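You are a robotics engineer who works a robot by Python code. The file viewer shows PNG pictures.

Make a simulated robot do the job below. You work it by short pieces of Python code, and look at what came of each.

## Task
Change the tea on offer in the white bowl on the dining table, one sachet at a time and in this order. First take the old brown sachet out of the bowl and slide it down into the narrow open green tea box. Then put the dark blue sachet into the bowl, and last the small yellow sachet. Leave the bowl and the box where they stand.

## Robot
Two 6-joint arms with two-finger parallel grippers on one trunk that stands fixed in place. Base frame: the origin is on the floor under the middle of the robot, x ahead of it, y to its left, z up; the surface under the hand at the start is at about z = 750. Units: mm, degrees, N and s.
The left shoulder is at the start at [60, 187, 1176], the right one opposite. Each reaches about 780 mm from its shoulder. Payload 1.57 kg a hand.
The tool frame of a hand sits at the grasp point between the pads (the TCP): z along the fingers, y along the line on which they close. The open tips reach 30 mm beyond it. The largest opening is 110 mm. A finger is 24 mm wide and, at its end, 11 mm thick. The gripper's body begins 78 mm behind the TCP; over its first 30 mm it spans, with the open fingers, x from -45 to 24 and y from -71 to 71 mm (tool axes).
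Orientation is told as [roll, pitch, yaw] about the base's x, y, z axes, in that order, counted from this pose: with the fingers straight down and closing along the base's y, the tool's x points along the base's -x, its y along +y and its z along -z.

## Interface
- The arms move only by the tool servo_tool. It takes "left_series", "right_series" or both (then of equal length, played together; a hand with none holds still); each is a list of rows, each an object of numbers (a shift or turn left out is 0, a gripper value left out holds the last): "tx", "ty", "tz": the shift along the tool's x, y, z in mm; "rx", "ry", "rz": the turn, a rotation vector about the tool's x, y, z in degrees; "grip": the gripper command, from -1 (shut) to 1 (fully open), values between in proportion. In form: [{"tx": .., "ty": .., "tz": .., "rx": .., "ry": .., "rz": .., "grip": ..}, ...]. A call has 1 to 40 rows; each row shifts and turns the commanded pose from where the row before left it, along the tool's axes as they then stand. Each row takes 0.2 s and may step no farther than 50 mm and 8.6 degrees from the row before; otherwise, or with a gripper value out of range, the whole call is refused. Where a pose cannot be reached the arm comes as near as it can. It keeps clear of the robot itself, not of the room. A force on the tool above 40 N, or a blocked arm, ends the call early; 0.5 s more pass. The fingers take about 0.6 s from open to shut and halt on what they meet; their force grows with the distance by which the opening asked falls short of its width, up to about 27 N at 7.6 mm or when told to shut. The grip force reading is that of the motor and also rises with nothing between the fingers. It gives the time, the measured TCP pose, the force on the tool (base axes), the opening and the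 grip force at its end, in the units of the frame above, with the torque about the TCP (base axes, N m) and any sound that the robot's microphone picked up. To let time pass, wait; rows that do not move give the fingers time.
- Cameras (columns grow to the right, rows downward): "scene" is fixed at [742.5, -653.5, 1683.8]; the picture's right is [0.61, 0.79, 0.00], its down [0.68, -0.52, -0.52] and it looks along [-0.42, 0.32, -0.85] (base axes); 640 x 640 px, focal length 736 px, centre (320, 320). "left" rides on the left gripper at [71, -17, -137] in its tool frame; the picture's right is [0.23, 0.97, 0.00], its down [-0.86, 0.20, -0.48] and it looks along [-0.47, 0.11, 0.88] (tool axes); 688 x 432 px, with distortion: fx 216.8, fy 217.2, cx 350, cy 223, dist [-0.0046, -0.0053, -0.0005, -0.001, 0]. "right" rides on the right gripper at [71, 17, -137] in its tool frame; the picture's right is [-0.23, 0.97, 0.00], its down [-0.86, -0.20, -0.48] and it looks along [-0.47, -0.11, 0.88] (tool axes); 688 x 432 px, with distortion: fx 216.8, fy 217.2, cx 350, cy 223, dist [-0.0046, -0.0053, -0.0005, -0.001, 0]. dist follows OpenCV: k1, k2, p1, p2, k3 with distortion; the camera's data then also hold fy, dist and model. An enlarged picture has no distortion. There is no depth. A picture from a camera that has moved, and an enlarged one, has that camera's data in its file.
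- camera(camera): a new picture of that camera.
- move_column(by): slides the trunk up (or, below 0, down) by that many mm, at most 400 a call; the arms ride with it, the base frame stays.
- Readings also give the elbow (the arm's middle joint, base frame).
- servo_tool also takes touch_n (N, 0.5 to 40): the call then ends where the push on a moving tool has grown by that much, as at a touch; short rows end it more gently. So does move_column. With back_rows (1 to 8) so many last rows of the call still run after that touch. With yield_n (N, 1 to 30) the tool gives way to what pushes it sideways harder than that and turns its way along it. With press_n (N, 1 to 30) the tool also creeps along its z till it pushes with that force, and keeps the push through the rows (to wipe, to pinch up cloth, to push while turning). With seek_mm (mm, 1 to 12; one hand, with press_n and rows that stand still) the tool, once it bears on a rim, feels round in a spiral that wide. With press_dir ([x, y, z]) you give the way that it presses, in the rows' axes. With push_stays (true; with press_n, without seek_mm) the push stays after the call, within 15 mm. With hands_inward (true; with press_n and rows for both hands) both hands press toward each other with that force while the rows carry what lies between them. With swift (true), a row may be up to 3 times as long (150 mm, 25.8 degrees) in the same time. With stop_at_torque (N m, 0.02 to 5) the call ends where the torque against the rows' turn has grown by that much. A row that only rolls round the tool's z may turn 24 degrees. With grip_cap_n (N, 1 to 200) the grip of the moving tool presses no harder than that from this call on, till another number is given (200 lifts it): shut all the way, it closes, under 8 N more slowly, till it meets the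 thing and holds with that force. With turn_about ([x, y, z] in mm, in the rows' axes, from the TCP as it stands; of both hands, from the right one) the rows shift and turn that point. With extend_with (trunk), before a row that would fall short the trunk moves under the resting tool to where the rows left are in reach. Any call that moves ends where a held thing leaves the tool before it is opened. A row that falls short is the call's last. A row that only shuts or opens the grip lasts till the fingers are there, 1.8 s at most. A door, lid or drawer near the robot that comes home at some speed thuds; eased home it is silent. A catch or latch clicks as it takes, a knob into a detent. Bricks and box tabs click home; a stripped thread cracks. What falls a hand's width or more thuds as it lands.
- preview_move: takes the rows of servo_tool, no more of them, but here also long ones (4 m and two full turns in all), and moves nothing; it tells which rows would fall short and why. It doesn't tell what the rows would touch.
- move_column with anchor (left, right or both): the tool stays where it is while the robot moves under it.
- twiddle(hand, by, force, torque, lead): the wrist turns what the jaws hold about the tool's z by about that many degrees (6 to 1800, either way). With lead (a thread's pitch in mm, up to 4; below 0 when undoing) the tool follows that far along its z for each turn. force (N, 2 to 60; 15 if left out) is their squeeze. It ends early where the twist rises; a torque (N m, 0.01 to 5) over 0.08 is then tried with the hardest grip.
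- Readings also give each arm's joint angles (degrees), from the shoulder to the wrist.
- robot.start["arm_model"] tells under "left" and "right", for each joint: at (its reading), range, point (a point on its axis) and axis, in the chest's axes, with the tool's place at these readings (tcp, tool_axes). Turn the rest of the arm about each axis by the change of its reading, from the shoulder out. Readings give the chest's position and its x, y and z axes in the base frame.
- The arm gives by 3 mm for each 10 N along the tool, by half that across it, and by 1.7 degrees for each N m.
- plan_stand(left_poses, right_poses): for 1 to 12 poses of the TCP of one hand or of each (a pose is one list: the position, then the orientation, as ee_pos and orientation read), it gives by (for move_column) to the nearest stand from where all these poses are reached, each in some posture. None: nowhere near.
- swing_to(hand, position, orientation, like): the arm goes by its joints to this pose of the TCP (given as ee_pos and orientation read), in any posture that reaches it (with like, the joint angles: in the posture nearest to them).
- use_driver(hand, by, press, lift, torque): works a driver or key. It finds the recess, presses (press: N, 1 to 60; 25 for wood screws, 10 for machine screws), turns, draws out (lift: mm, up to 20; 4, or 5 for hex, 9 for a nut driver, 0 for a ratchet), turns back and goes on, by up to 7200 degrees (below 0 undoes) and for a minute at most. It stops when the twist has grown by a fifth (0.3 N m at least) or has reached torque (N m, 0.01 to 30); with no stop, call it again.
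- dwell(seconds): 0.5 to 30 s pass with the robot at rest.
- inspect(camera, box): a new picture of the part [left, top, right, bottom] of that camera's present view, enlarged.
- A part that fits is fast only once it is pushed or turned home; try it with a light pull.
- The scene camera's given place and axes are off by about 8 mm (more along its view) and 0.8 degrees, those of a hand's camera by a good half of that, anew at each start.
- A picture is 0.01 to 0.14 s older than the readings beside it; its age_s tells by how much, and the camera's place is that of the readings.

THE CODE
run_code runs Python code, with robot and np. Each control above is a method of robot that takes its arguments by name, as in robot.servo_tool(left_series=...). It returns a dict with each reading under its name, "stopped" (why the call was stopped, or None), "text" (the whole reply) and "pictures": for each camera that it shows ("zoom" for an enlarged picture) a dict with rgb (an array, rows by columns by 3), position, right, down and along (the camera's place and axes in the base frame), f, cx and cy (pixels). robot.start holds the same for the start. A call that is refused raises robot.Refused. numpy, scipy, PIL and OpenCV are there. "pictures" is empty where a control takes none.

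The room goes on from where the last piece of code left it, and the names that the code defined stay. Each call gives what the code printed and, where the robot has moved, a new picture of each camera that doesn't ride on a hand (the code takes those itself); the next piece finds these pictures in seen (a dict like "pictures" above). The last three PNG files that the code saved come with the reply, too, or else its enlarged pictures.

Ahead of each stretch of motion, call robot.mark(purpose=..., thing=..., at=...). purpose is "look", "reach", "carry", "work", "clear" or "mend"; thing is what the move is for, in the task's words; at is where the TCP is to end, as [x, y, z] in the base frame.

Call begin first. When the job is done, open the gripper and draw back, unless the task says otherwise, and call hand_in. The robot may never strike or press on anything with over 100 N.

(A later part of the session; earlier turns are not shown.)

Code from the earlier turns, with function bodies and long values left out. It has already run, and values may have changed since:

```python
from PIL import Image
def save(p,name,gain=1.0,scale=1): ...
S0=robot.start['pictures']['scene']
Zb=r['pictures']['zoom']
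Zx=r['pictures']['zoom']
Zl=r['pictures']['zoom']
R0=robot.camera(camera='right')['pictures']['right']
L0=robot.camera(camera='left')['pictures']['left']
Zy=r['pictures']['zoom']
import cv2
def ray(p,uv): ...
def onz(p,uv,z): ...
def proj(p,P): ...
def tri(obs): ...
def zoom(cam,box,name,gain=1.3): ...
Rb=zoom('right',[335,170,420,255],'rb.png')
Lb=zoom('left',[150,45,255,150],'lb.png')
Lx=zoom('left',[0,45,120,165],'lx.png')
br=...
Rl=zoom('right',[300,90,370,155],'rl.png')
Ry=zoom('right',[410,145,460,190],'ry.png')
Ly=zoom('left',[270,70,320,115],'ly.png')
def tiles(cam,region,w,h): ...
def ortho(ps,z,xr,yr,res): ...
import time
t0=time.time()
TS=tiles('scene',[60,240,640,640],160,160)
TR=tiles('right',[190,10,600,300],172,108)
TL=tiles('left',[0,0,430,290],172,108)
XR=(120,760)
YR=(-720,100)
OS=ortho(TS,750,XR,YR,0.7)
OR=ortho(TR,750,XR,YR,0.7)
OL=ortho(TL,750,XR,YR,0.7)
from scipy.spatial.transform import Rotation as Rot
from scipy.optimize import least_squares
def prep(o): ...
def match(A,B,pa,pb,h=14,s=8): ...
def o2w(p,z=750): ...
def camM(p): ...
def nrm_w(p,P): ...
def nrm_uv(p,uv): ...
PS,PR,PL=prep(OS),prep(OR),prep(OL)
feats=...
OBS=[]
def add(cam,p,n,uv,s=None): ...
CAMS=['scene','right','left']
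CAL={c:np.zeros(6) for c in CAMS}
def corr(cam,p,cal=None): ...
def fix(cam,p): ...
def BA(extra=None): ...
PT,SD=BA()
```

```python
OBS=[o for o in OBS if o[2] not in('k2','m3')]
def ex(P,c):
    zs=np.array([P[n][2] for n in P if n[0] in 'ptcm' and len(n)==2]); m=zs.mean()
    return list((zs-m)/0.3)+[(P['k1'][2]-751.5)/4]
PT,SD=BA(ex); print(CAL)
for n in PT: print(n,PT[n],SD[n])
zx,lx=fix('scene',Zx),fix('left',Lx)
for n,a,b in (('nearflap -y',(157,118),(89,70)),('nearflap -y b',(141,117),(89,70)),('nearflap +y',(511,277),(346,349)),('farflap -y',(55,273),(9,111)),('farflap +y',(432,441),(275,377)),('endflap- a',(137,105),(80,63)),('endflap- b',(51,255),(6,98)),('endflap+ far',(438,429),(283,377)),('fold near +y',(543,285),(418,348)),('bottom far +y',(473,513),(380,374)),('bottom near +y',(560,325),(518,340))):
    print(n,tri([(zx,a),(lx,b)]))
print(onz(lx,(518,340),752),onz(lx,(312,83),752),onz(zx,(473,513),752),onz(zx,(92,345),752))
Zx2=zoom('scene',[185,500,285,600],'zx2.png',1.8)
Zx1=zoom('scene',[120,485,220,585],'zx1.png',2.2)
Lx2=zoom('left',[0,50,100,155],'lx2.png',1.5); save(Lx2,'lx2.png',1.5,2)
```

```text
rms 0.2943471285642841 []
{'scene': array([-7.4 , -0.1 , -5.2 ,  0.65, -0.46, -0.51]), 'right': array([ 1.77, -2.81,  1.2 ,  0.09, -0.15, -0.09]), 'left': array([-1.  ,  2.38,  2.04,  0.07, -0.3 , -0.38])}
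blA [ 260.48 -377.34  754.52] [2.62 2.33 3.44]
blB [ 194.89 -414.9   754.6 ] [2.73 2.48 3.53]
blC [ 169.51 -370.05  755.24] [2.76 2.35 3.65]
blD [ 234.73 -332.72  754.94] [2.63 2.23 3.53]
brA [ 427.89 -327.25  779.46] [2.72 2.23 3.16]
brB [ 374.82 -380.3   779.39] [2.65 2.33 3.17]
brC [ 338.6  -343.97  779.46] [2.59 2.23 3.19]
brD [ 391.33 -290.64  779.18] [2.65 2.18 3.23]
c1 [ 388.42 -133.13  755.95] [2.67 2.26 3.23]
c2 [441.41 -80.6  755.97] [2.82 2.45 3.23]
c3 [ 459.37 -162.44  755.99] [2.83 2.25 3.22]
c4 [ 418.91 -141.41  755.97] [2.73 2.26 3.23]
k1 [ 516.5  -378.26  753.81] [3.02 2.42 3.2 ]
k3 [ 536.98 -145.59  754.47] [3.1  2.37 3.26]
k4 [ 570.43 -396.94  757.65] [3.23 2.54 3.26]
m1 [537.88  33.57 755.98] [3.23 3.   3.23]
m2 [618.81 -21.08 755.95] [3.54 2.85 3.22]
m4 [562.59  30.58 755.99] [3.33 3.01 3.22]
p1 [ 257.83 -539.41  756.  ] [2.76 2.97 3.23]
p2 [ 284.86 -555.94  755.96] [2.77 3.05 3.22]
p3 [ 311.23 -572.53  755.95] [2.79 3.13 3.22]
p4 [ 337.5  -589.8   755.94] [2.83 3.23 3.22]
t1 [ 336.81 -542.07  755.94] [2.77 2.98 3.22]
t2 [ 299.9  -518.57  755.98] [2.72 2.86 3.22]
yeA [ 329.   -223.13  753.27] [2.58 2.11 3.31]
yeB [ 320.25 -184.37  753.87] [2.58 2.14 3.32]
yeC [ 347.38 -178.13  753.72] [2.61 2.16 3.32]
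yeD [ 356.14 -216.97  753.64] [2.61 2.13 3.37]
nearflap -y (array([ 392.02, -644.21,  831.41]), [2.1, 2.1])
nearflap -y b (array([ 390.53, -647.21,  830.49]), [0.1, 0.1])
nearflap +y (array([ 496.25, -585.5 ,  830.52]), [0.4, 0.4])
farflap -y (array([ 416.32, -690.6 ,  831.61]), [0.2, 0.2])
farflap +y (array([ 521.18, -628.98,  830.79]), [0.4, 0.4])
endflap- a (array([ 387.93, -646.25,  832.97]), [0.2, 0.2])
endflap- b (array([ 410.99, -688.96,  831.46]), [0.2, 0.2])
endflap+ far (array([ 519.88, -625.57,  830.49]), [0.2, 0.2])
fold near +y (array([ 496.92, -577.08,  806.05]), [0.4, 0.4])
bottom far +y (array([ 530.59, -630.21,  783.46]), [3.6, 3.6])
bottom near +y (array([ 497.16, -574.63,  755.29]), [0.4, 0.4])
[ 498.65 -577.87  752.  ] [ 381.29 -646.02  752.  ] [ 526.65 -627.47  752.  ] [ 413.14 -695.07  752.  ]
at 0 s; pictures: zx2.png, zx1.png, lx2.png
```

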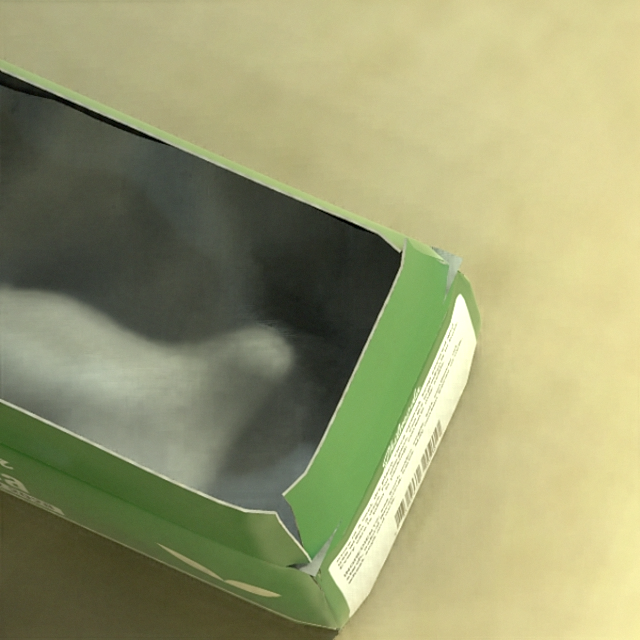

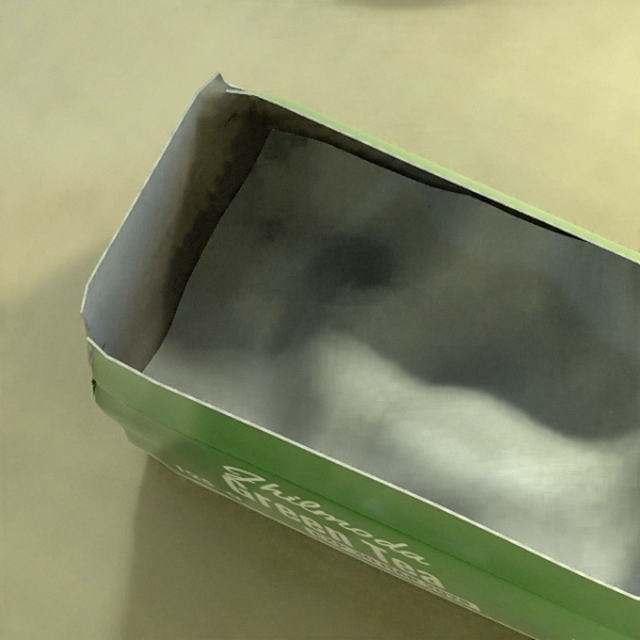

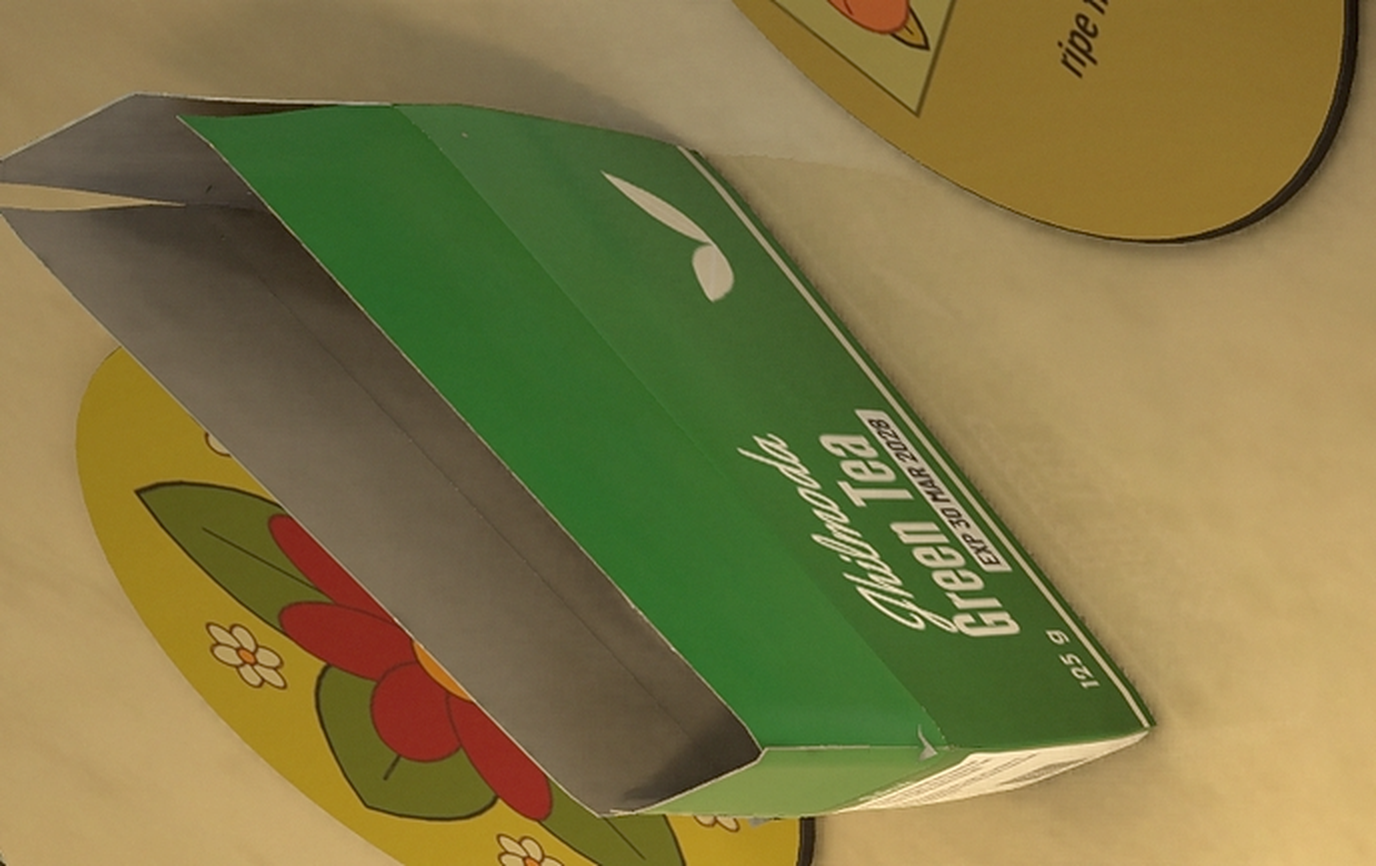

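```python
zb,rb,lb=fix('scene',Zb),fix('right',Rb),fix('left',Lb)
rimpts=[(zb,[(74,300),(298,108),(522,310),(140,163),(460,172),(300,503),(150,452),(460,445)]),
(rb,[(166,232),(330,66),(494,212),(318,367),(448,318),(206,122)]),
(lb,[(178,185),(282,48),(385,403),(240,335),(440,132),(500,275)])]
def f(x):
    return [np.linalg.norm(onz(p,uv,x[2])[:2]-x[:2])-x[3] for p,l in rimpts for uv in l]
s=least_squares(f,[383,-335,810,62]); print(s.x,s.fun)
# floor circle
flo=[(zb,[(207,427),(240,455),(290,468),(330,463),(360,447)]),(rb,[(337,116),(362,126),(378,143),(383,157)]),(lb,[(415,175),(445,198),(463,225),(470,248)])]
def f2(x):
    return [np.linalg.norm(onz(p,uv,x[0])[:2]-s.x[:2])-x[1] for p,l in flo for uv in l]
s2=least_squares(f2,[760,30]); print(s2.x,s2.fun)
F1=zoom('scene',[195,140,315,260],'f1.png',3)
F2=zoom('scene',[480,85,610,215],'f2.png',3)
F3=zoom('scene',[190,0,410,260],'f3.png',3)
```

```text
[ 383.37 -335.72  809.2    62.22] [-0.71 -0.13 -0.23 -0.66  0.03 -0.42 -0.29 -0.38 -0.56  1.81 -0.44 -0.23
  0.31  1.25 -1.07 -0.27 -0.15  2.56 -0.55  0.13]
[761.5   28.33] [ 0.24  0.   -0.13  0.3   0.57 -0.05  0.35  0.31 -0.25 -0.52 -0.55 -0.21
 -0.06]
at 0 s; pictures: f1.png, f2.png, f3.png
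```

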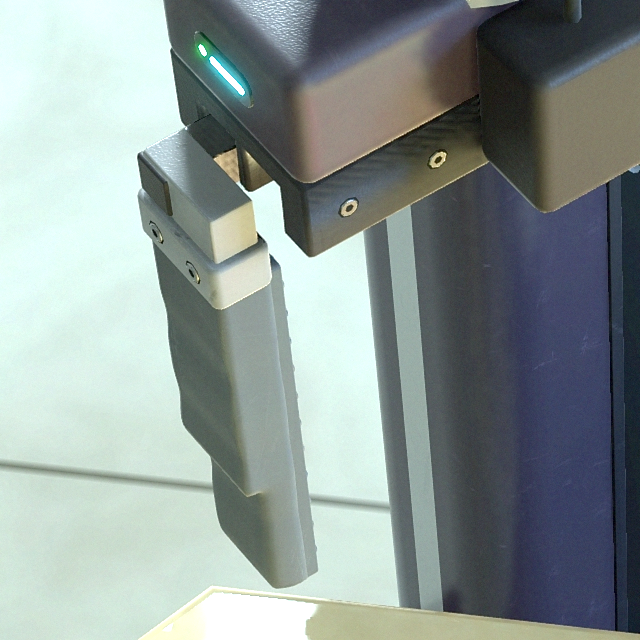

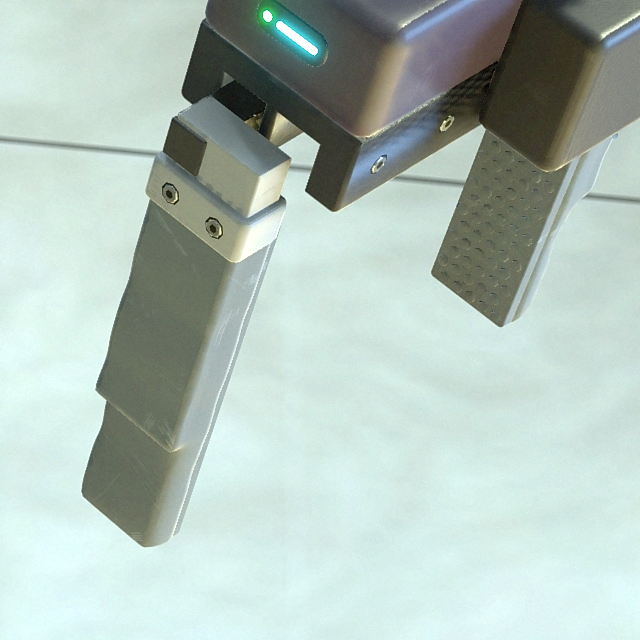

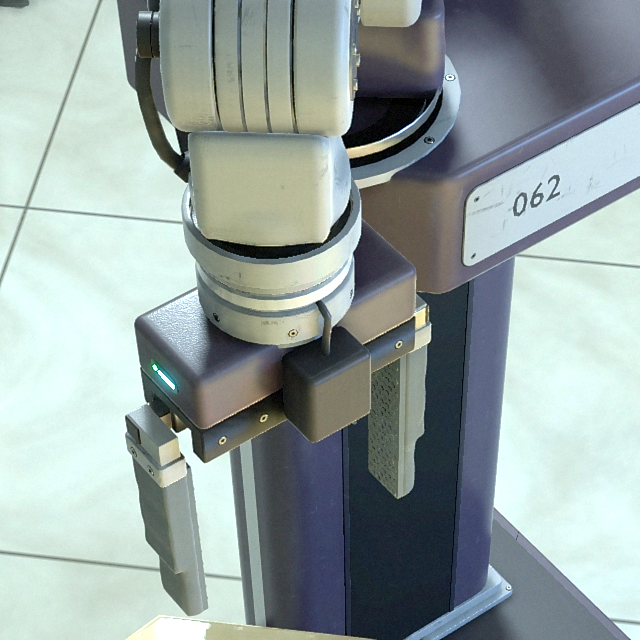

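```python
BC=np.array([456.1,-638.1,831.]); U=np.array([0.863,0.505,0]);U/=np.linalg.norm(U); V=np.array([-U[1],U[0],0]); Z=np.array([0,0,1.])
def bx(P): P=np.array(P)-BC; return np.array([P@U,P@V,P[2]+BC[2]])
def onplane(p,uv,P0,n):
    o,d=ray(p,uv); return o+d*((P0-o)@n)/(d@n)
zx1,zx2,lx2=fix('scene',Zx1),fix('scene',Zx2),fix('left',Lx2)
print('near wall pts on v=+29')
for uv in ((395,103),(455,103),(680,146),(700,152),(1155,725),(940,745)):
    print(uv,bx(onplane(lx2,np.array(uv)/2,BC+29*V,V)))
print('fold far -u',bx(tri([(zx1,(93,385)),(lx2,(190/2,205/2))])[0]))
for uu in (-64,-66,-68):
    print(uu,[bx(onplane(zx1,uv,BC+uu*U,U)) for uv in ((272,128),(215,225),(185,290),(145,368))])
RT1=zoom('right',[245,190,325,240],'rt1.png',1.6)
RT2=zoom('right',[395,165,475,215],'rt2.png',2.2)
F4=zoom('scene',[290,130,380,220],'f4.png',3)
def Rof(o): return Rot.from_euler('xyz',o,degrees=True).as_matrix()@np.diag([-1,1,-1.])
def ori(R): return Rot.from_matrix(R@np.diag([-1,1,-1.])).as_euler('xyz',degrees=True)
st=robot.start
for h,pics in (('right',(('right',RT1),('right',RT2),('scene',F1),('scene',F4))),('left',(('scene',F2),))):
    R=Rof(st[h+'_orientation']);p=np.array(st[h+'_ee_pos'])
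    for cam,pc in pics:
        print(h,cam,[(x,y,proj(fix(cam,pc),p+R@[x,y,30]).round()) for y in(-55,55) for x in (12,-12)])
```

```text
near wall pts on v=+29
(395, 103) [-68.17  29.   798.49]
(455, 103) [-70.17  29.   788.18]
(680, 146) [-68.76  29.   751.8 ]
(700, 152) [-68.12  29.   748.59]
(1155, 725) [ 66.04  29.   749.8 ]
(940, 745) [ 64.99  29.   800.83]
fold far -u [-66.04 -27.26 802.43]
-64 [array([-64.  ,  31.83, 787.04]), array([-64.  ,  10.35, 789.28]), array([-64.  ,  -2.33, 786.37]), array([-64.  , -18.05, 785.05])]
-66 [array([-66.  ,  33.14, 780.98]), array([-66.  ,  11.52, 783.24]), array([-66.  ,  -1.25, 780.31]), array([-66.  , -17.08, 778.98])]
-68 [array([-68.  ,  34.45, 774.93]), array([-68.  ,  12.68, 777.19]), array([-68.  ,  -0.17, 774.24]), array([-68. , -16.1, 772.9])]
right right [(12, -55, array([305., 151.])), (-12, -55, array([392., 358.])), (12, 55, array([1446.,  -99.])), (-12, 55, array([1468.,  137.]))]
right right [(12, -55, array([-979.,  365.])), (-12, -55, array([-892.,  571.])), (12, 55, array([155., 117.])), (-12, 55, array([177., 352.]))]
right scene [(12, -55, array([237., 506.])), (-12, -55, array([299., 576.])), (12, 55, array([642., 277.])), (-12, 55, array([706., 341.]))]
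right scene [(12, -55, array([-360.,  745.])), (-12, -55, array([-277.,  839.])), (12, 55, array([180., 440.])), (-12, 55, array([266., 526.]))]
left scene [(12, -55, array([ 97., 473.])), (-12, -55, array([169., 534.])), (12, 55, array([417., 274.])), (-12, 55, array([490., 330.]))]
at 0 s; pictures: rt1.png, rt2.png, f4.png
```

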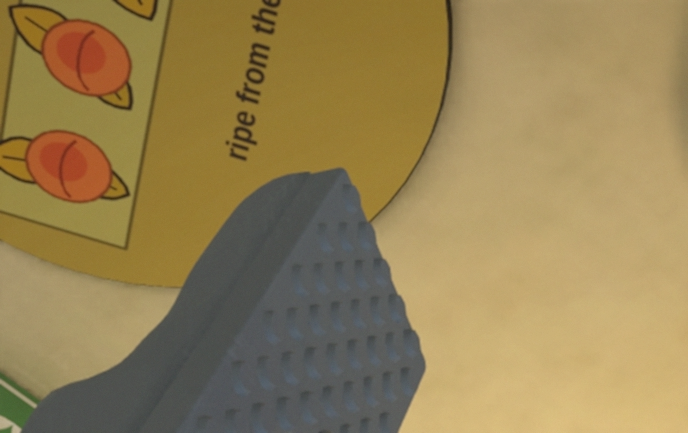

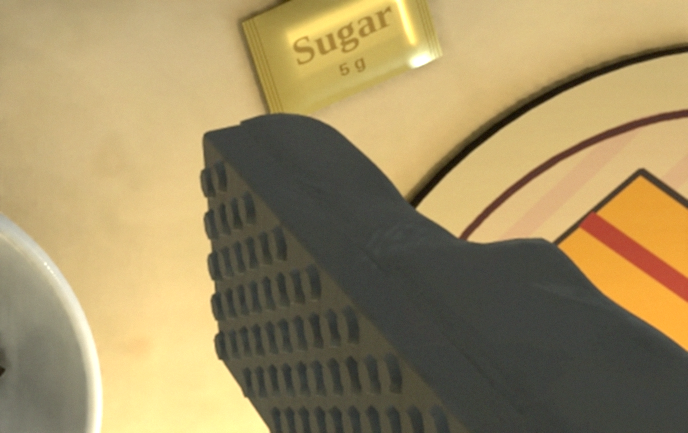

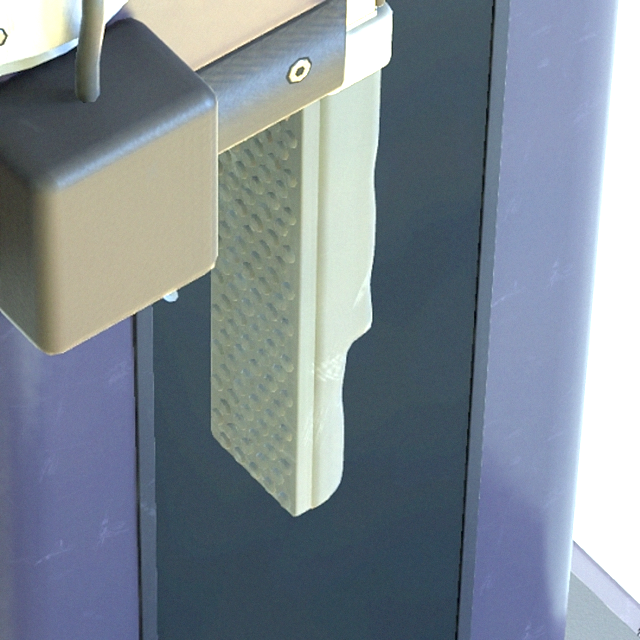

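```python
LT1=zoom('left',[240,165,320,215],'lt1.png',2.2)
LT2=zoom('left',[390,198,470,248],'lt2.png',2.2)
```

```text
at 0 s; pictures: lt1.png, lt2.png
```

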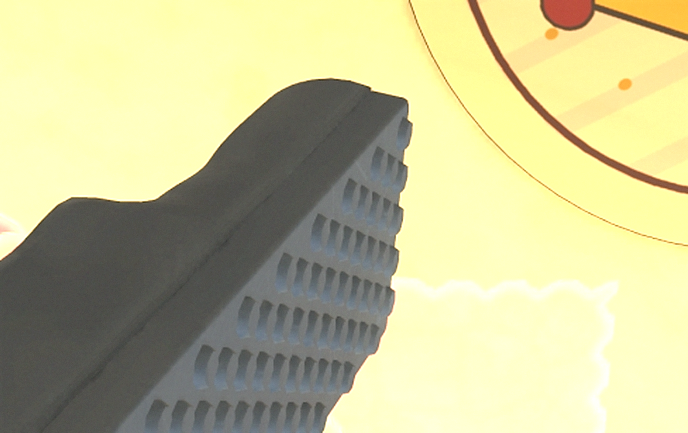

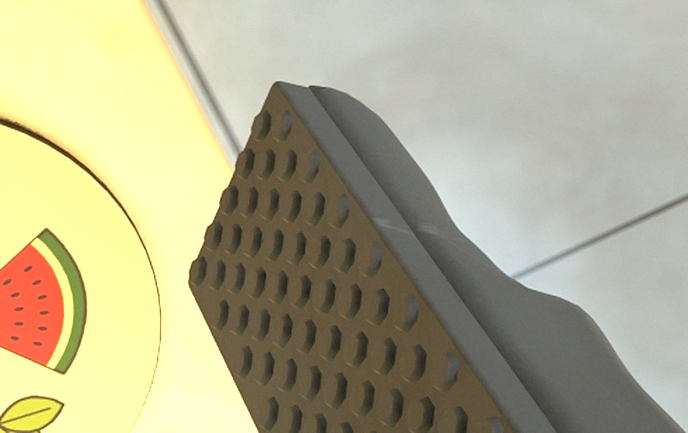

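```python
TIP=[]
def addtip(cam,pc,s,h,sx,sy,uv):
    TIP.append((cam,pc,np.array(s[h+'_ee_pos']),Rof(s[h+'_orientation']),sx,sy,s[h+'_gripper_width']/2,nrm_uv(pc,uv)))
for cam,pc,h,sx,sy,uv in (('right',RT1,'right',1,-1,(343,167)),('right',RT1,'right',-1,-1,(425,368)),('right',RT2,'right',1,1,(204,134)),('right',RT2,'right',-1,1,(224,362)),
 ('scene',F4,'right',1,1,(211,432)),('scene',F4,'right',-1,1,(295,517)),('scene',F1,'right',-1,-1,(317,570)),
 ('scene',F2,'left',1,1,(432,272)),('scene',F2,'left',-1,1,(499,324)),('scene',F2,'left',-1,-1,(179,535)),
 ('left',LT1,'left',1,-1,(408,99)),('left',LT1,'left',-1,-1,(386,326)),('left',LT2,'left',1,1,(275,81)),('left',LT2,'left',-1,1,(189,284))):
    addtip(cam,pc,st,h,sx,sy,uv)
for n,a,b in (('xn-',(141,117),(89,70)),('xn+',(511,277),(346,349)),('xf-',(55,273),(9,111)),('xf+',(432,441),(275,377)),('xe1',(137,105),(80,63)),('xe2',(51,255),(6,98))):
    add('scene',Zx,n,a); add('left',Lx,n,b)
def BA(extra=None):
    from collections import Counter
    cnt=Counter(o[2] for o in OBS); OB=[o for o in OBS if cnt[o[2]]>1]
    names=sorted({o[2] for o in OB}); idx={n:i for i,n in enumerate(names)}
    X0=[]
    for n in names:
        A=np.zeros((3,3));b=np.zeros(3)
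        for cam,p,m,v,s in OB:
            if m==n:
                d=camM(p)@v;M=np.eye(3)-np.outer(d,d);A+=M;b+=M@p['position']
        X0.append(np.linalg.solve(A,b))
    Ms=np.array([camM(o[1]) for o in OB]+[camM(t[1]) for t in TIP]); Os=np.array([o[1]['position'] for o in OB+TIP]); Vv=np.array([o[3] for o in OB]+[t[7] for t in TIP])
    Sg=np.array([o[4] for o in OB]+[0.0008 if t[0]=='scene' else 0.0018 for t in TIP])
    ci=np.array([CAMS.index(o[0]) for o in OB+TIP]); pi=np.array([idx[o[2]] for o in OB])
    pri=np.array([6,6,10,.6,.6,.6]+[3,3,4,.35,.35,.35]*2+[.5,.5,.4])
    def f(x):
        c=x[:18].reshape(3,6); X=x[21:].reshape(-1,3)
        T=np.array([t[2]+t[3]@[t[4]*(11.7+x[18]),t[5]*(t[6]+0.5+x[19]),30+x[20]] for t in TIP])
        Rc=Rot.from_rotvec(np.radians(c[:,3:])).as_matrix()
        o=Os+np.einsum('nij,nj->ni',Ms,c[ci,:3]); M=Ms@Rc[ci]
        d=np.einsum('nji,nj->ni',M,np.vstack([X[pi],T])-o); d/=np.linalg.norm(d,axis=1)[:,None]
        r=[((d-Vv)/Sg[:,None]).ravel(),x[:21]/pri]
        if extra: r.append(np.array(extra({n:X[i] for n,i in idx.items()},c)))
        return np.concatenate(r)
    s=least_squares(f,np.concatenate([np.zeros(21),np.ravel(X0)]),loss='soft_l1',f_scale=2.5)
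    for i,c in enumerate(CAMS): CAL[c]=s.x[6*i:6*i+6]
    res=np.linalg.norm(s.fun[:3*len(Vv)].reshape(-1,3),axis=1)
    print('rms',np.sqrt((res**2).mean()),[(o[0],o[2],round(r,1)) for o,r in zip(OB,res) if r>2.5],'tips',res[len(OB):],s.x[18:21])
    C=np.linalg.inv(s.jac.T@s.jac); sd=np.sqrt(np.diag(C))
    return {n:s.x[21+3*i:24+3*i] for n,i in idx.items()},{n:sd[21+3*i:24+3*i] for n,i in idx.items()}
PT,SD=BA(ex); print(CAL)
for n in PT: print(n,PT[n],SD[n])
```

```text
rms 0.3479258027556661 [] tips [0.24 0.2  0.24 0.37 0.37 0.43 0.16 0.23 1.24 1.22 0.35 1.05 0.32 0.67] [-0.03  0.22 -0.02]
{'scene': array([-11.83,   0.85, -10.11,   0.59,  -0.43,  -0.57]), 'right': array([-2.21, -4.17,  0.23,  0.03, -0.16, -0.15]), 'left': array([-2.74,  0.67,  0.67,  0.06, -0.29, -0.44])}
blA [ 258.75 -381.42  752.05] [0.81 0.57 1.5 ]
blB [ 192.78 -419.27  752.02] [0.87 0.63 1.63]
blC [ 167.19 -374.15  752.59] [0.9  0.6  1.81]
blD [ 232.8  -336.53  752.4 ] [0.81 0.57 1.63]
brA [ 427.08 -330.88  777.36] [0.78 0.57 1.24]
brB [ 373.76 -384.31  777.25] [0.77 0.58 1.23]
brC [ 337.28 -347.79  777.28] [0.75 0.54 1.24]
brD [ 390.27 -294.09  777.03] [0.79 0.61 1.36]
c1 [ 387.21 -135.64  753.64] [0.76 0.49 1.08]
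c2 [440.46 -82.73 753.67] [0.81 0.55 1.08]
c3 [ 458.62 -165.04  753.7 ] [0.8  0.51 1.08]
c4 [ 417.89 -143.93  753.67] [0.79 0.5  1.09]
k1 [ 516.3  -382.11  751.66] [0.83 0.59 1.25]
k3 [ 536.67 -148.    752.21] [0.86 0.59 1.23]
k4 [ 570.54 -400.86  755.47] [0.87 0.69 1.36]
m1 [537.41  32.23 753.68] [0.97 0.74 1.1 ]
m2 [618.87 -22.64 753.67] [1.05 0.74 1.09]
m4 [562.27  29.24 753.69] [1.   0.75 1.1 ]
p1 [ 256.25 -544.5   753.7 ] [0.84 0.74 1.08]
p2 [ 283.46 -561.12  753.67] [0.83 0.76 1.08]
p3 [ 310.01 -577.79  753.68] [0.85 0.79 1.09]
p4 [ 336.45 -595.15  753.68] [0.86 0.82 1.09]
t1 [ 335.71 -547.12  753.67] [0.83 0.73 1.09]
t2 [ 298.55 -523.5   753.69] [0.81 0.69 1.08]
xe1 [ 386.98 -651.94  831.4 ] [1.1  0.87 1.93]
xe2 [ 410.47 -694.77  829.81] [1.14 0.94 2.07]
xf+ [ 521.35 -634.27  829.12] [1.03 0.86 2.11]
xf- [ 415.84 -696.41  829.95] [1.14 0.94 2.08]
xn+ [ 496.24 -590.55  828.82] [0.98 0.81 1.96]
xn- [ 389.81 -652.82  828.81] [1.1  0.87 1.94]
yeA [ 327.53 -226.23  750.91] [0.75 0.44 1.16]
yeB [ 318.69 -187.25  751.49] [0.76 0.45 1.17]
yeC [ 345.98 -180.94  751.35] [0.77 0.46 1.17]
yeD [ 354.83 -220.03  751.25] [0.78 0.5  1.35]
at 0 s; pictures: none, as the robot has not moved
```

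```python
zb,rb,lb=fix('scene',Zb),fix('right',Rb),fix('left',Lb)
rimpts=[(p,l[1]) for p,l in zip((zb,rb,lb),rimpts)]; flo=[(p,l[1]) for p,l in zip((zb,rb,lb),flo)]
s=least_squares(f,[383,-335,810,62],loss='soft_l1',f_scale=0.4); s2=least_squares(f2,[760,30]); print(s.x,s2.x)
BC=np.mean([PT[n] for n in('xf+','xf-','xn+','xn-')],0); U=PT['xf+']-PT['xf-']+PT['xn+']-PT['xn-'];U[2]=0;U/=np.linalg.norm(U);V=np.array([-U[1],U[0],0])
print(BC,U,np.degrees(np.arctan2(U[1],U[0]))); print({n:bx(PT[n]) for n in PT if n[0]=='x'})
zx1,zx2,lx2,zx,lx=fix('scene',Zx1),fix('scene',Zx2),fix('left',Lx2),fix('scene',Zx),fix('left',Lx)
print('bottom',[bx(q) for q in (onz(lx,(518,340),750),onz(lx,(312,83),750),onz(zx,(473,513),750),onz(zx,(92,345),750))])
for uv in ((395,103),(455,103),(680,146),(700,152),(1155,725),(940,745)):
    print(uv,bx(onplane(lx2,np.array(uv)/2,BC+30*V,V)))
print('fold far -u',bx(tri([(zx1,(93,385)),(lx2,(190/2,205/2))])[0]),'fold near +u',bx(tri([(zx,(543,285)),(lx,(418,348))])[0]))
for uu in (-62,-64,-66,-68):
    print(uu,[bx(onplane(zx1,uv,BC+uu*U,U)) for uv in ((272,128),(215,225),(185,290),(145,368))])
AM=robot.start['arm_model']['right']
def fk(q,chest=np.array([0.9,-1.7,1176.4]),am=AM):
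    R=np.eye(3);t=np.zeros(3);pts=[]
    for i in range(7):
        ax=np.array(am['axis'][i]);p=np.array(am['point'][i]); pts.append(R@p+t+chest)
        if not ax.any(): continue
        Ri=Rot.from_rotvec(ax/np.linalg.norm(ax)*np.radians(q[i]-am['at'][i])).as_matrix()
        t=t+R@(p-Ri@p);R=R@Ri
    return R@np.array(am['tcp'])+t+chest,R@np.array(am['tool_axes']).T,np.array(pts)
def ik(p,R,q0,chest=np.array([0.9,-1.7,1176.4]),am=AM):
    J=[0,1,3,4,5,6]; rg=np.array(am['range'])[J]
    def full(x): q=np.zeros(7);q[J]=x;return q
    def g(x):
        a,B,_=fk(full(x),chest,am); return np.concatenate([a-p,200*Rot.from_matrix(B.T@R).as_rotvec()])
    s=least_squares(g,np.clip(np.array(q0)[J],rg[:,0]+.01,rg[:,1]-.01),bounds=(rg[:,0],rg[:,1]))
    return full(s.x),np.linalg.norm(s.fun)
def sach(k):
    A,B,C,D=[PT[k+c] for c in 'ABCD']; c=(A+B+C+D)/4; a=(A-B+D-C)/2; b=(A-D+B-C)/2
    return c,a/np.linalg.norm(a),np.linalg.norm(a),np.linalg.norm(b),np.degrees(np.arctan2(a[1],a[0]))
for k in('br','bl','ye'): print(k,sach(k))
```

```text
[ 382.36 -339.26  807.19   62.35] [759.04  28.4 ]
[ 455.81 -643.51  829.17] [0.86 0.51 0.  ] 30.413747102141972
{'xe1': array([-63.63,  27.57, 831.4 ]), 'xe2': array([-65.05, -21.25, 829.81]), 'xf+': array([ 61.2 , -25.2 , 829.12]), 'xf-': array([-61.25, -25.39, 829.95]), 'xn+': array([ 61.68,  25.2 , 828.82]), 'xn-': array([-61.63,  25.39, 828.81])}
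bottom [array([ 67.59,  30.8 , 750.  ]), array([-68.89,  31.31, 750.  ]), array([ 66.53, -26.7 , 750.  ]), array([-66.29, -27.66, 750.  ])]
(395, 103) [-68.2   30.   797.27]
(455, 103) [-70.21  30.   786.92]
(680, 146) [-68.78  30.   750.39]
(700, 152) [-68.13  30.   747.18]
(1155, 725) [ 66.61  30.   748.43]
(940, 745) [ 65.55  30.   799.67]
fold far -u [-66.52 -27.42 800.6 ] fold near +u [ 66.35  32.18 804.21]
-62 [array([-62.  ,  30.38, 792.62]), array([-62.  ,   8.96, 794.91]), array([-62.  ,  -3.7 , 792.03]), array([-62.  , -19.38, 790.75])]
-64 [array([-64.  ,  31.7 , 786.53]), array([-64.  ,  10.12, 788.84]), array([-64.  ,  -2.61, 785.94]), array([-64.  , -18.4 , 784.65])]
-66 [array([-66.  ,  33.01, 780.44]), array([-66.  ,  11.29, 782.77]), array([-66.  ,  -1.53, 779.85]), array([-66.  , -17.42, 778.55])]
-68 [array([-68.  ,  34.33, 774.36]), array([-68.  ,  12.46, 776.7 ]), array([-68.  ,  -0.45, 773.76]), array([-68.  , -16.45, 772.45])]
br (array([ 382.1 , -339.27,  777.23]), array([ 0.7 ,  0.71, -0.  ]), np.float64(75.46426740245914), np.float64(51.82805351124121), np.float64(45.21878236774189))
bl (array([ 212.88, -377.85,  752.26]), array([ 0.87,  0.5 , -0.  ]), np.float64(75.84255388848163), np.float64(51.86097490227927), np.float64(29.838066914313252))
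ye (array([ 336.76, -203.61,  751.25]), array([ 0.22, -0.98, -0.01]), np.float64(40.0260379078246), np.float64(28.002552030264606), np.float64(-77.22619486004803))
at 0 s; pictures: none, as the robot has not moved
```

```python
from scipy.spatial.transform import Slerp
from scipy.interpolate import PchipInterpolator
def Rt(az,lean=0):
    # tool x at azimuth az; lean>0: wrist leans toward tool x (camera underneath)
    return Rot.from_euler('z',az-180,degrees=True).as_matrix()@np.diag([-1,1,-1.])@Rot.from_euler('y',-lean,degrees=True).as_matrix()
def g_of(w): return float(np.clip(2*w/110-1,-1,1))
CUR=dict(st)
def pose(h='right'): return np.array(CUR[h+'_ee_pos'],float),Rof(CUR[h+'_orientation'])
def rows_of(ps,Rs,gs=None):
    rows=[]
    for i in range(1,len(ps)):
        t=Rs[i-1].T@(ps[i]-ps[i-1]); r=np.degrees(Rot.from_matrix(Rs[i-1].T@Rs[i]).as_rotvec())
        d=dict(zip(('tx','ty','tz','rx','ry','rz'),map(float,np.r_[t,r])))
        if gs is not None and gs[i] is not None: d['grip']=gs[i]
        rows.append(d)
    return rows
def path(wps,start=None,vmax=36,wmax=7,blend=25,h='right'):
    # wps: list of (p,R); corners are rounded, speed eases in and out
    W=[start or pose(h)]+list(wps)
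    P=np.array([w[0] for w in W],float); Rs=Rot.from_matrix([w[1] for w in W])
    seg=[max(np.linalg.norm(P[i+1]-P[i]),np.degrees((Rs[i].inv()*Rs[i+1]).magnitude())*vmax/wmax,1e-3) for i in range(len(W)-1)]
    S=np.r_[0,np.cumsum(seg)]; L=S[-1]; sl=Slerp(S,Rs)
    n=2
    while True:
        k=np.arange(n); w=np.minimum(1,np.minimum(k+.7,n-k-.4)/2.6); w=w/w.sum()*L
        if w.max()<=vmax: break
        n+=1
    ss=np.r_[0,np.cumsum(w)]; ss[-1]=L; ps=[];Ro=[]
    for s_ in ss:
        b=max(0,min(blend,s_,L-s_)); t=np.clip(s_+np.linspace(-b,b,21),0,L)
        ps.append(np.array([np.interp(t,S,P[:,j]).mean() for j in range(3)])); Ro.append(sl(t).mean().as_matrix())
    return ps,Ro
def show(r,h='right'):
    global CUR
    CUR.update({k:v for k,v in r.items() if k!='pictures'})
    print('t',r['t'],'stopped',r['stopped'],{k[len(h)+1:]:r[k] for k in r if k.startswith(h)})
def go(wps,grip=None,grip_at=1,h='right',vmax=36,wmax=7,blend=25,start=None,**kw):
    ps,Rs=path(wps,start,vmax,wmax,blend,h); gs=[None]*len(ps)
    if grip is not None: gs[min(grip_at,len(ps)-1)]=g_of(grip)
    r=robot.servo_tool(**{h+'_series':rows_of(ps,Rs,gs)},**kw); show(r,h); return r
cB,aB,LB,WB,azB=sach('br'); cL,aL,LL,WL,azL=sach('bl'); cY,aY,LY,WY,azY=sach('ye')
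BOWL=np.array([382.3,-339.3,807.2])
TH=14
Rg=Rt(azB+180,-TH); print(Rg)
lead=-np.array([aB[0],aB[1],0])
corner=cB-9*lead; corner[2]=772.5
pg=corner-Rg@[-12,0,30]; print('grasp',pg)
ph=pg-62*Rg[:,2]
Rbx=Rt(np.degrees(np.arctan2(V[1],V[0])),28)
pbx=BC+[0,0,-17]-30*Rbx[:,2]
Rbl=Rt(azL+180); Rye=Rt(azY+270)
seq=[pose(),(ph,Rg),(pg,Rg),(pg+[0,0,80],Rg),(pbx+[0,0,80]-20*V,Rbx),(pbx,Rbx),(pbx+[0,0,60],Rbx),(cL+[0,0,80],Rbl),(cL+[0,0,28],Rbl),(cL+[0,0,100],Rbl),(BOWL+[0,0,60],Rye),(BOWL+[0,0,0],Rye),(BOWL+[0,0,60],Rye),(cY+[0,0,100],Rye),(cY+[0,0,29],Rye)]
q=st['right_joint angles']
for p,R in seq:
    q,e=ik(p,R,q); print(p,q,round(e,1),fk(q)[2][3])
r=robot.preview_move(right_series=rows_of([s_[0] for s_ in seq],[s_[1] for s_ in seq])); print(r['text'])
```

```text
[[-0.68 -0.71 -0.17]
 [-0.69  0.7  -0.17]
 [ 0.24  0.   -0.97]]
grasp [ 385.35 -335.99  804.51]
[ 263.6 -358.2 1048.2] [ 39.92   8.03   0.   129.96  -0.06  42.16 -39.87] 0.0 [ 115.84 -234.16 1455.27]
[ 395.91 -325.35  864.67] [ 14.27  54.92   0.   100.16 -21.71  34.12 -40.49] 0.0 [ 305.13 -249.83 1314.1 ]
[ 385.35 -335.99  804.51] [ 16.2   64.75   0.    97.34 -27.32  27.45 -36.07] 0.0 [ 321.78 -263.59 1268.98]
[ 385.35 -335.99  884.51] [ 16.21  50.8    0.   103.44 -21.88  34.59 -42.41] 0.0 [ 292.79 -255.16 1331.92]
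[ 458.8  -648.62  918.66] [ 46.76  67.33   0.    59.49 -13.49  26.49  23.49] 0.0 [ 249.42 -388.96 1256.71]
[ 448.68 -631.37  838.66] [ 46.22  75.41   0.    62.51 -23.09  16.03  34.14] 0.0 [ 257.14 -393.3  1217.05]
[ 448.68 -631.37  898.66] [ 46.22  65.88   0.    68.2  -18.8   19.63  29.64] 0.0 [ 249.83 -385.66 1263.68]
[ 212.88 -377.85  832.26] [ 51.23  51.57   0.   136.18  -0.1   -7.67 -80.96] 0.0 [ 213.1  -378.13 1328.75]
[ 212.88 -377.85  780.26] [ 51.22  63.42   0.   130.21  -0.06 -13.55 -81.  ] 0.0 [ 229.35 -398.36 1275.37]
[ 212.88 -377.85  852.26] [ 51.23  46.83   0.   137.9   -0.16  -4.65 -80.9 ] 0.0 [ 204.73 -367.71 1348.41]
[ 382.3 -339.3  867.2] [ 25.2   49.96   0.   110.43   0.13  19.68 -38.09] 0.0 [ 277.26 -289.71 1335.52]
[ 382.3 -339.3  807.2] [ 25.19  60.91   0.   105.85   0.19  13.3  -38.15] 0.0 [ 300.57 -300.68 1287.03]
[ 382.3 -339.3  867.2] [ 25.2   49.96   0.   110.43   0.13  19.68 -38.09] 0.0 [ 277.26 -289.71 1335.52]
[ 336.76 -203.61  851.25] [  3.28  47.87   0.   129.99   1.76   2.19 -17.81] 0.0 [ 293.8  -200.87 1344.06]
[ 336.76 -203.61  780.25] [  3.27  63.12   0.   122.86  -0.66  -5.93 -15.38] 0.0 [ 329.43 -202.91 1276.63]
right hand would fall short: row 7, 8, 9, 10 (row 7: joint 6 at its end (1 is at the shoulder); short by 65.0 mm and 16.0 degrees; another posture of the arm reaches the last pose; with extend_with the robot looks for a place from which the rows are in reach)
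at 0 s; pictures: scene
```

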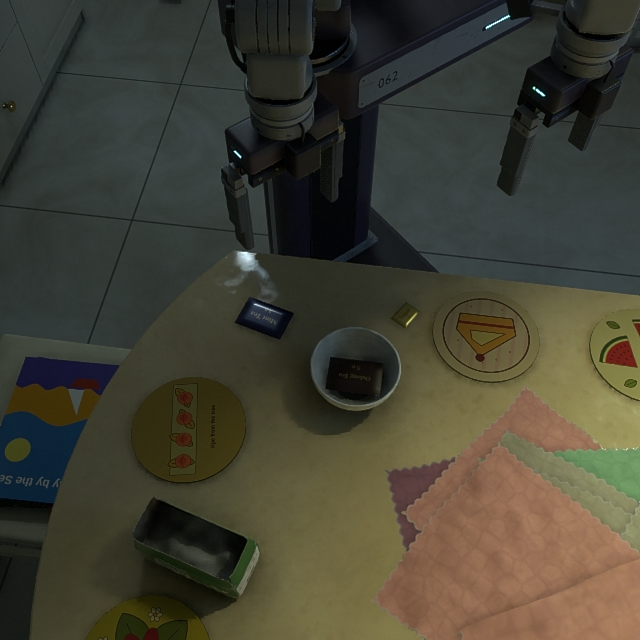

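```python
robot.mark(purpose='reach',thing='old brown sachet',at=[float(v) for v in pg])
r=go([(ph-45*Rg[:,2],Rg),(ph,Rg)],grip=58,grip_at=2,blend=40)
S1=dict(CUR)
R1=robot.camera(camera='right')['pictures']['right']; save(R1,'r1.png',1.2,2)
print(ph,ori(Rg))
uv=proj(fix('right',R1),np.array([PT['br'+c] for c in 'ABCD'])); print(uv)
c=uv.mean(0); R1z=zoom('right',[int(c[0]-80),int(c[1]-40),int(c[0]+80),int(c[1]+60)],'r1z.png'); save(R1z,'r1z.png',1.5,2)
print(2*proj(fix('right',R1z),np.array([PT['br'+c] for c in 'ABCD'])))
p,R=pose(); w=CUR['right_gripper_width']/2+.7
print(2*proj(fix('right',R1z),np.array([p+R@[x,y,30] for y in(-w,w) for x in(11.7,-11.7)])))
```

```text
t 3.4 stopped None {'ee_pos': [394.3, -323.7, 864.8], 'orientation': [0.2, 13.9, 45.3], 'ft_force': [0.8, -0.2, 0.5], 'moment': [0.01, 0.01, -0.02], 'gripper_width': 58.4, 'grip_force': 0.0, 'joint angles': [14.1, 53.8, 0.0, 101.7, -21.9, 33.6, -40.2], 'elbow': [301.1, -249.1, 1316.2], "joints allow a turn about the tool's z of": [210.0, -130.0]}
[ 395.91 -325.35  864.67] [ 0.   14.   45.22]
[[335.48 225.97]
 [318.98 158.59]
 [366.9  147.39]
 [380.55 216.92]]
[[562.29 681.69]
 [420.76 104.14]
 [832.49   7.81]
 [949.51 604.1 ]]
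[[ 383.87  499.9 ]
 [ 452.69  703.96]
 [ 997.26  367.6 ]
 [1032.35  586.82]]
at 3 s; pictures: scene, r1.png, r1z.png
```

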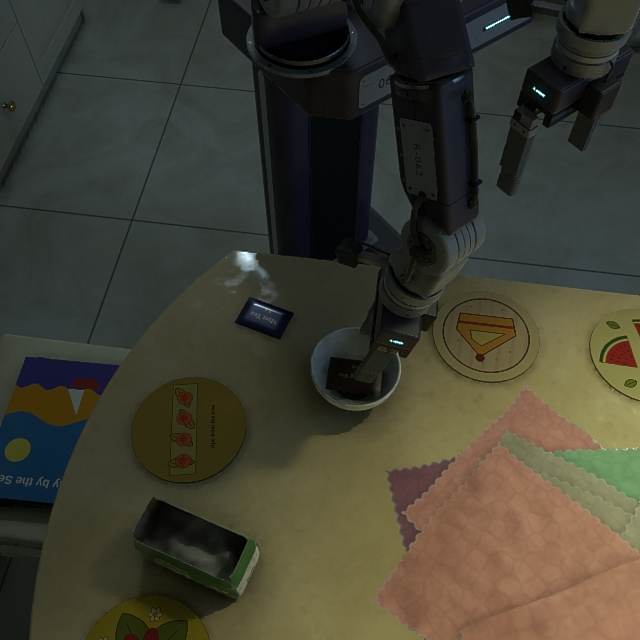

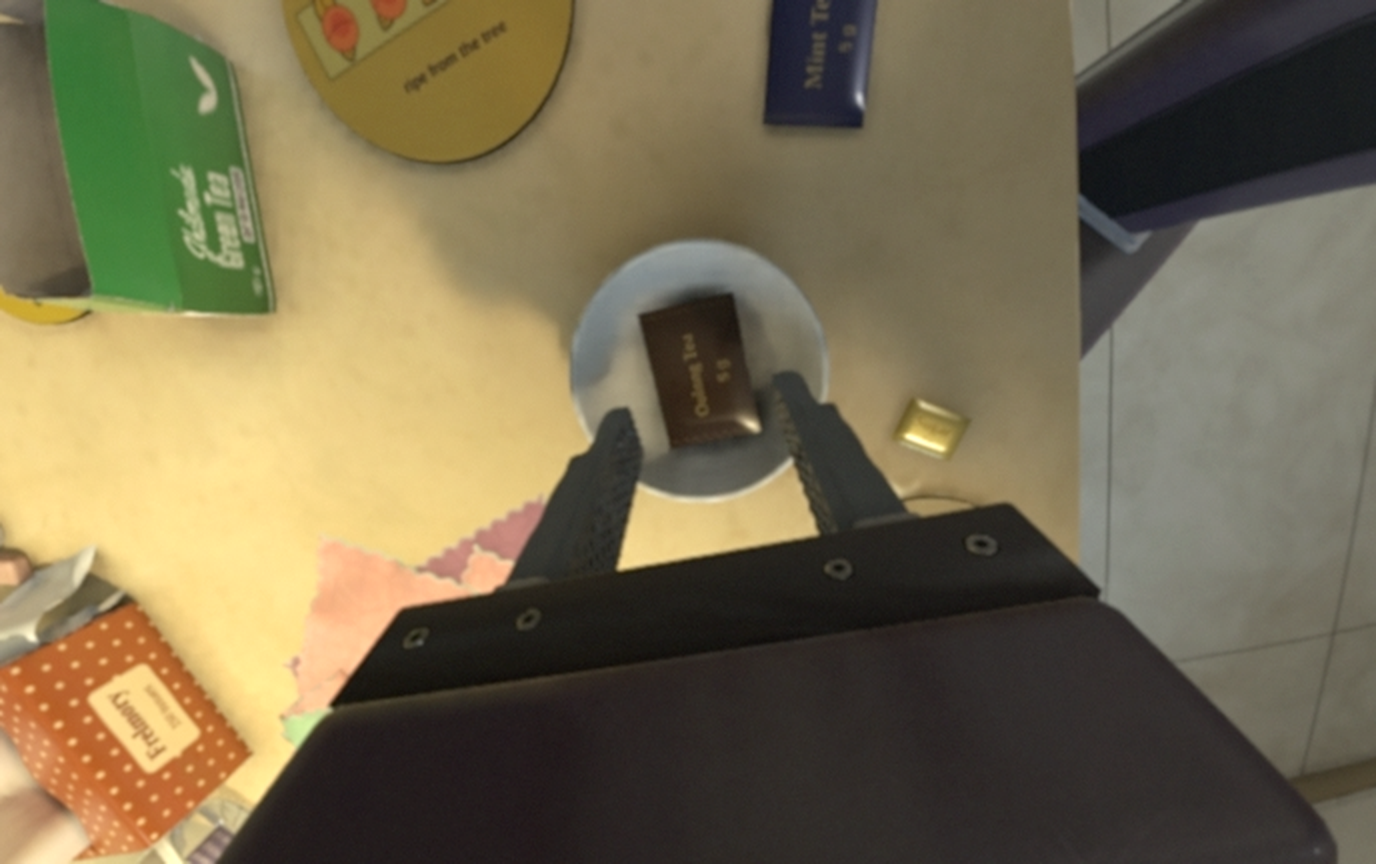

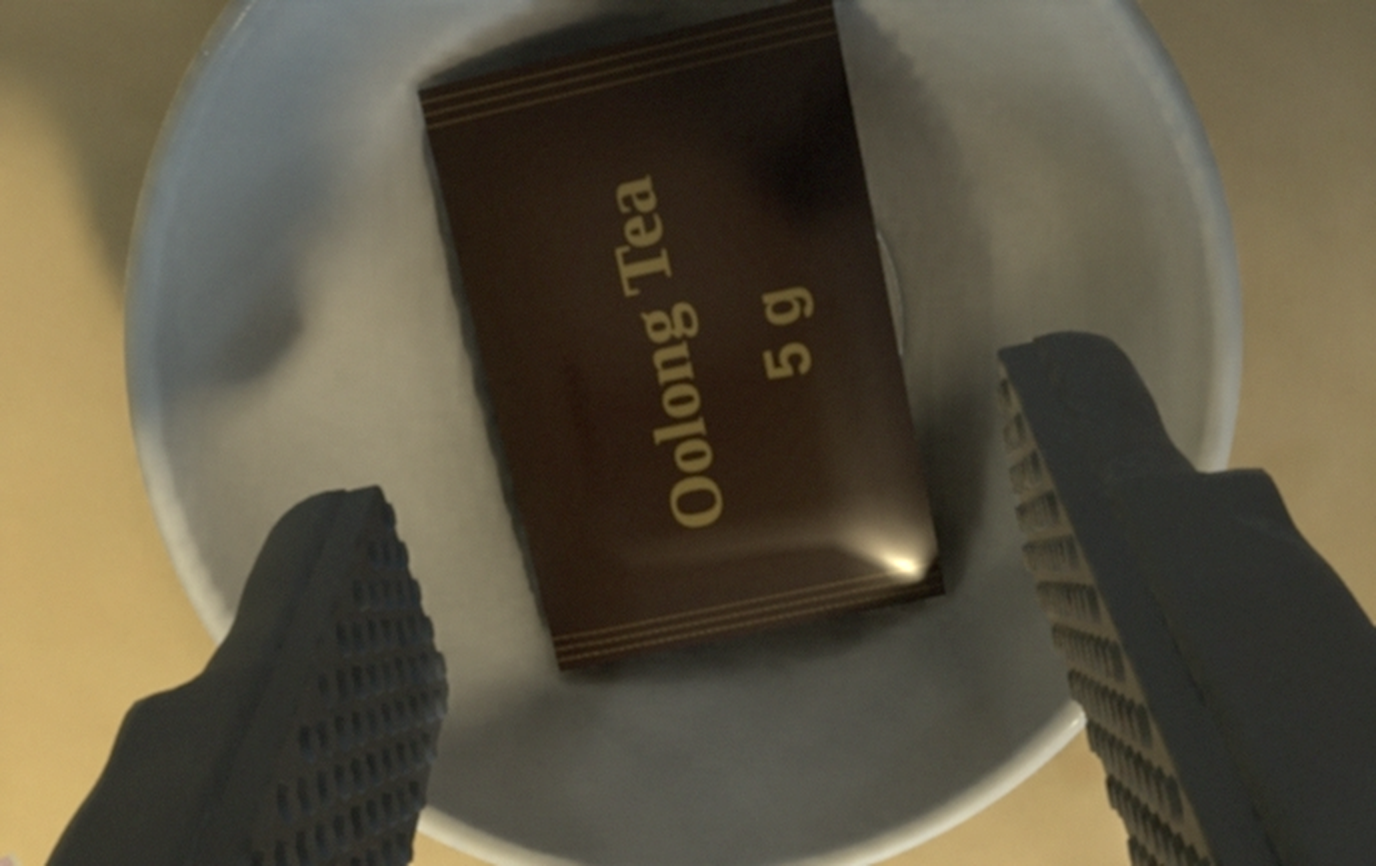

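```python
p2=pg-12*Rg[:,2]
r=go([(p2,Rg)],vmax=18)
print(p2, Rg.T@(pose()[0]-p2))
def handzoom(name,pts=None,box=[262,135,438,245],gain=1.5):
    z=robot.inspect(camera='right',box=box)['pictures']['zoom']
    a=np.clip(255*(z['rgb']/255*gain)**0.8,0,255).astype(np.uint8); a=cv2.resize(a,None,fx=2,fy=2,interpolation=cv2.INTER_CUBIC)
    p,R=pose(); w=CUR['right_gripper_width']/2+.7
    for q in 2*proj(fix('right',z),np.array([p+R@[x,y,30] for y in(-w,w) for x in(11.7,-11.7)])): cv2.circle(a,tuple(int(v) for v in q),4,(0,255,0),-1)
    if pts is not None:
        for q in 2*proj(fix('right',z),np.array(pts)): cv2.circle(a,tuple(int(v) for v in q),4,(255,0,0),-1)
    Image.fromarray(a).save(name); return z
R2z=handzoom('r2z.png',[PT['br'+c] for c in 'ABCD'],box=[245,115,455,247])
```

```text
t 4.9 stopped None {'ee_pos': [388.4, -335.2, 817.3], 'orientation': [-0.2, 13.9, 45.2], 'ft_force': [-0.4, 0.2, 0.3], 'moment': [0.0, -0.03, 0.0], 'gripper_width': 58.4, 'grip_force': 0.1, 'joint angles': [15.8, 61.9, 0.0, 99.1, -26.7, 28.2, -36.4], 'elbow': [317.3, -258.0, 1278.6], "joints allow a turn about the tool's z of": [210.0, -130.0]}
[ 387.39 -333.93  816.16] [ 0.46 -1.61 -1.06]
at 5 s; pictures: scene, r2z.png
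```

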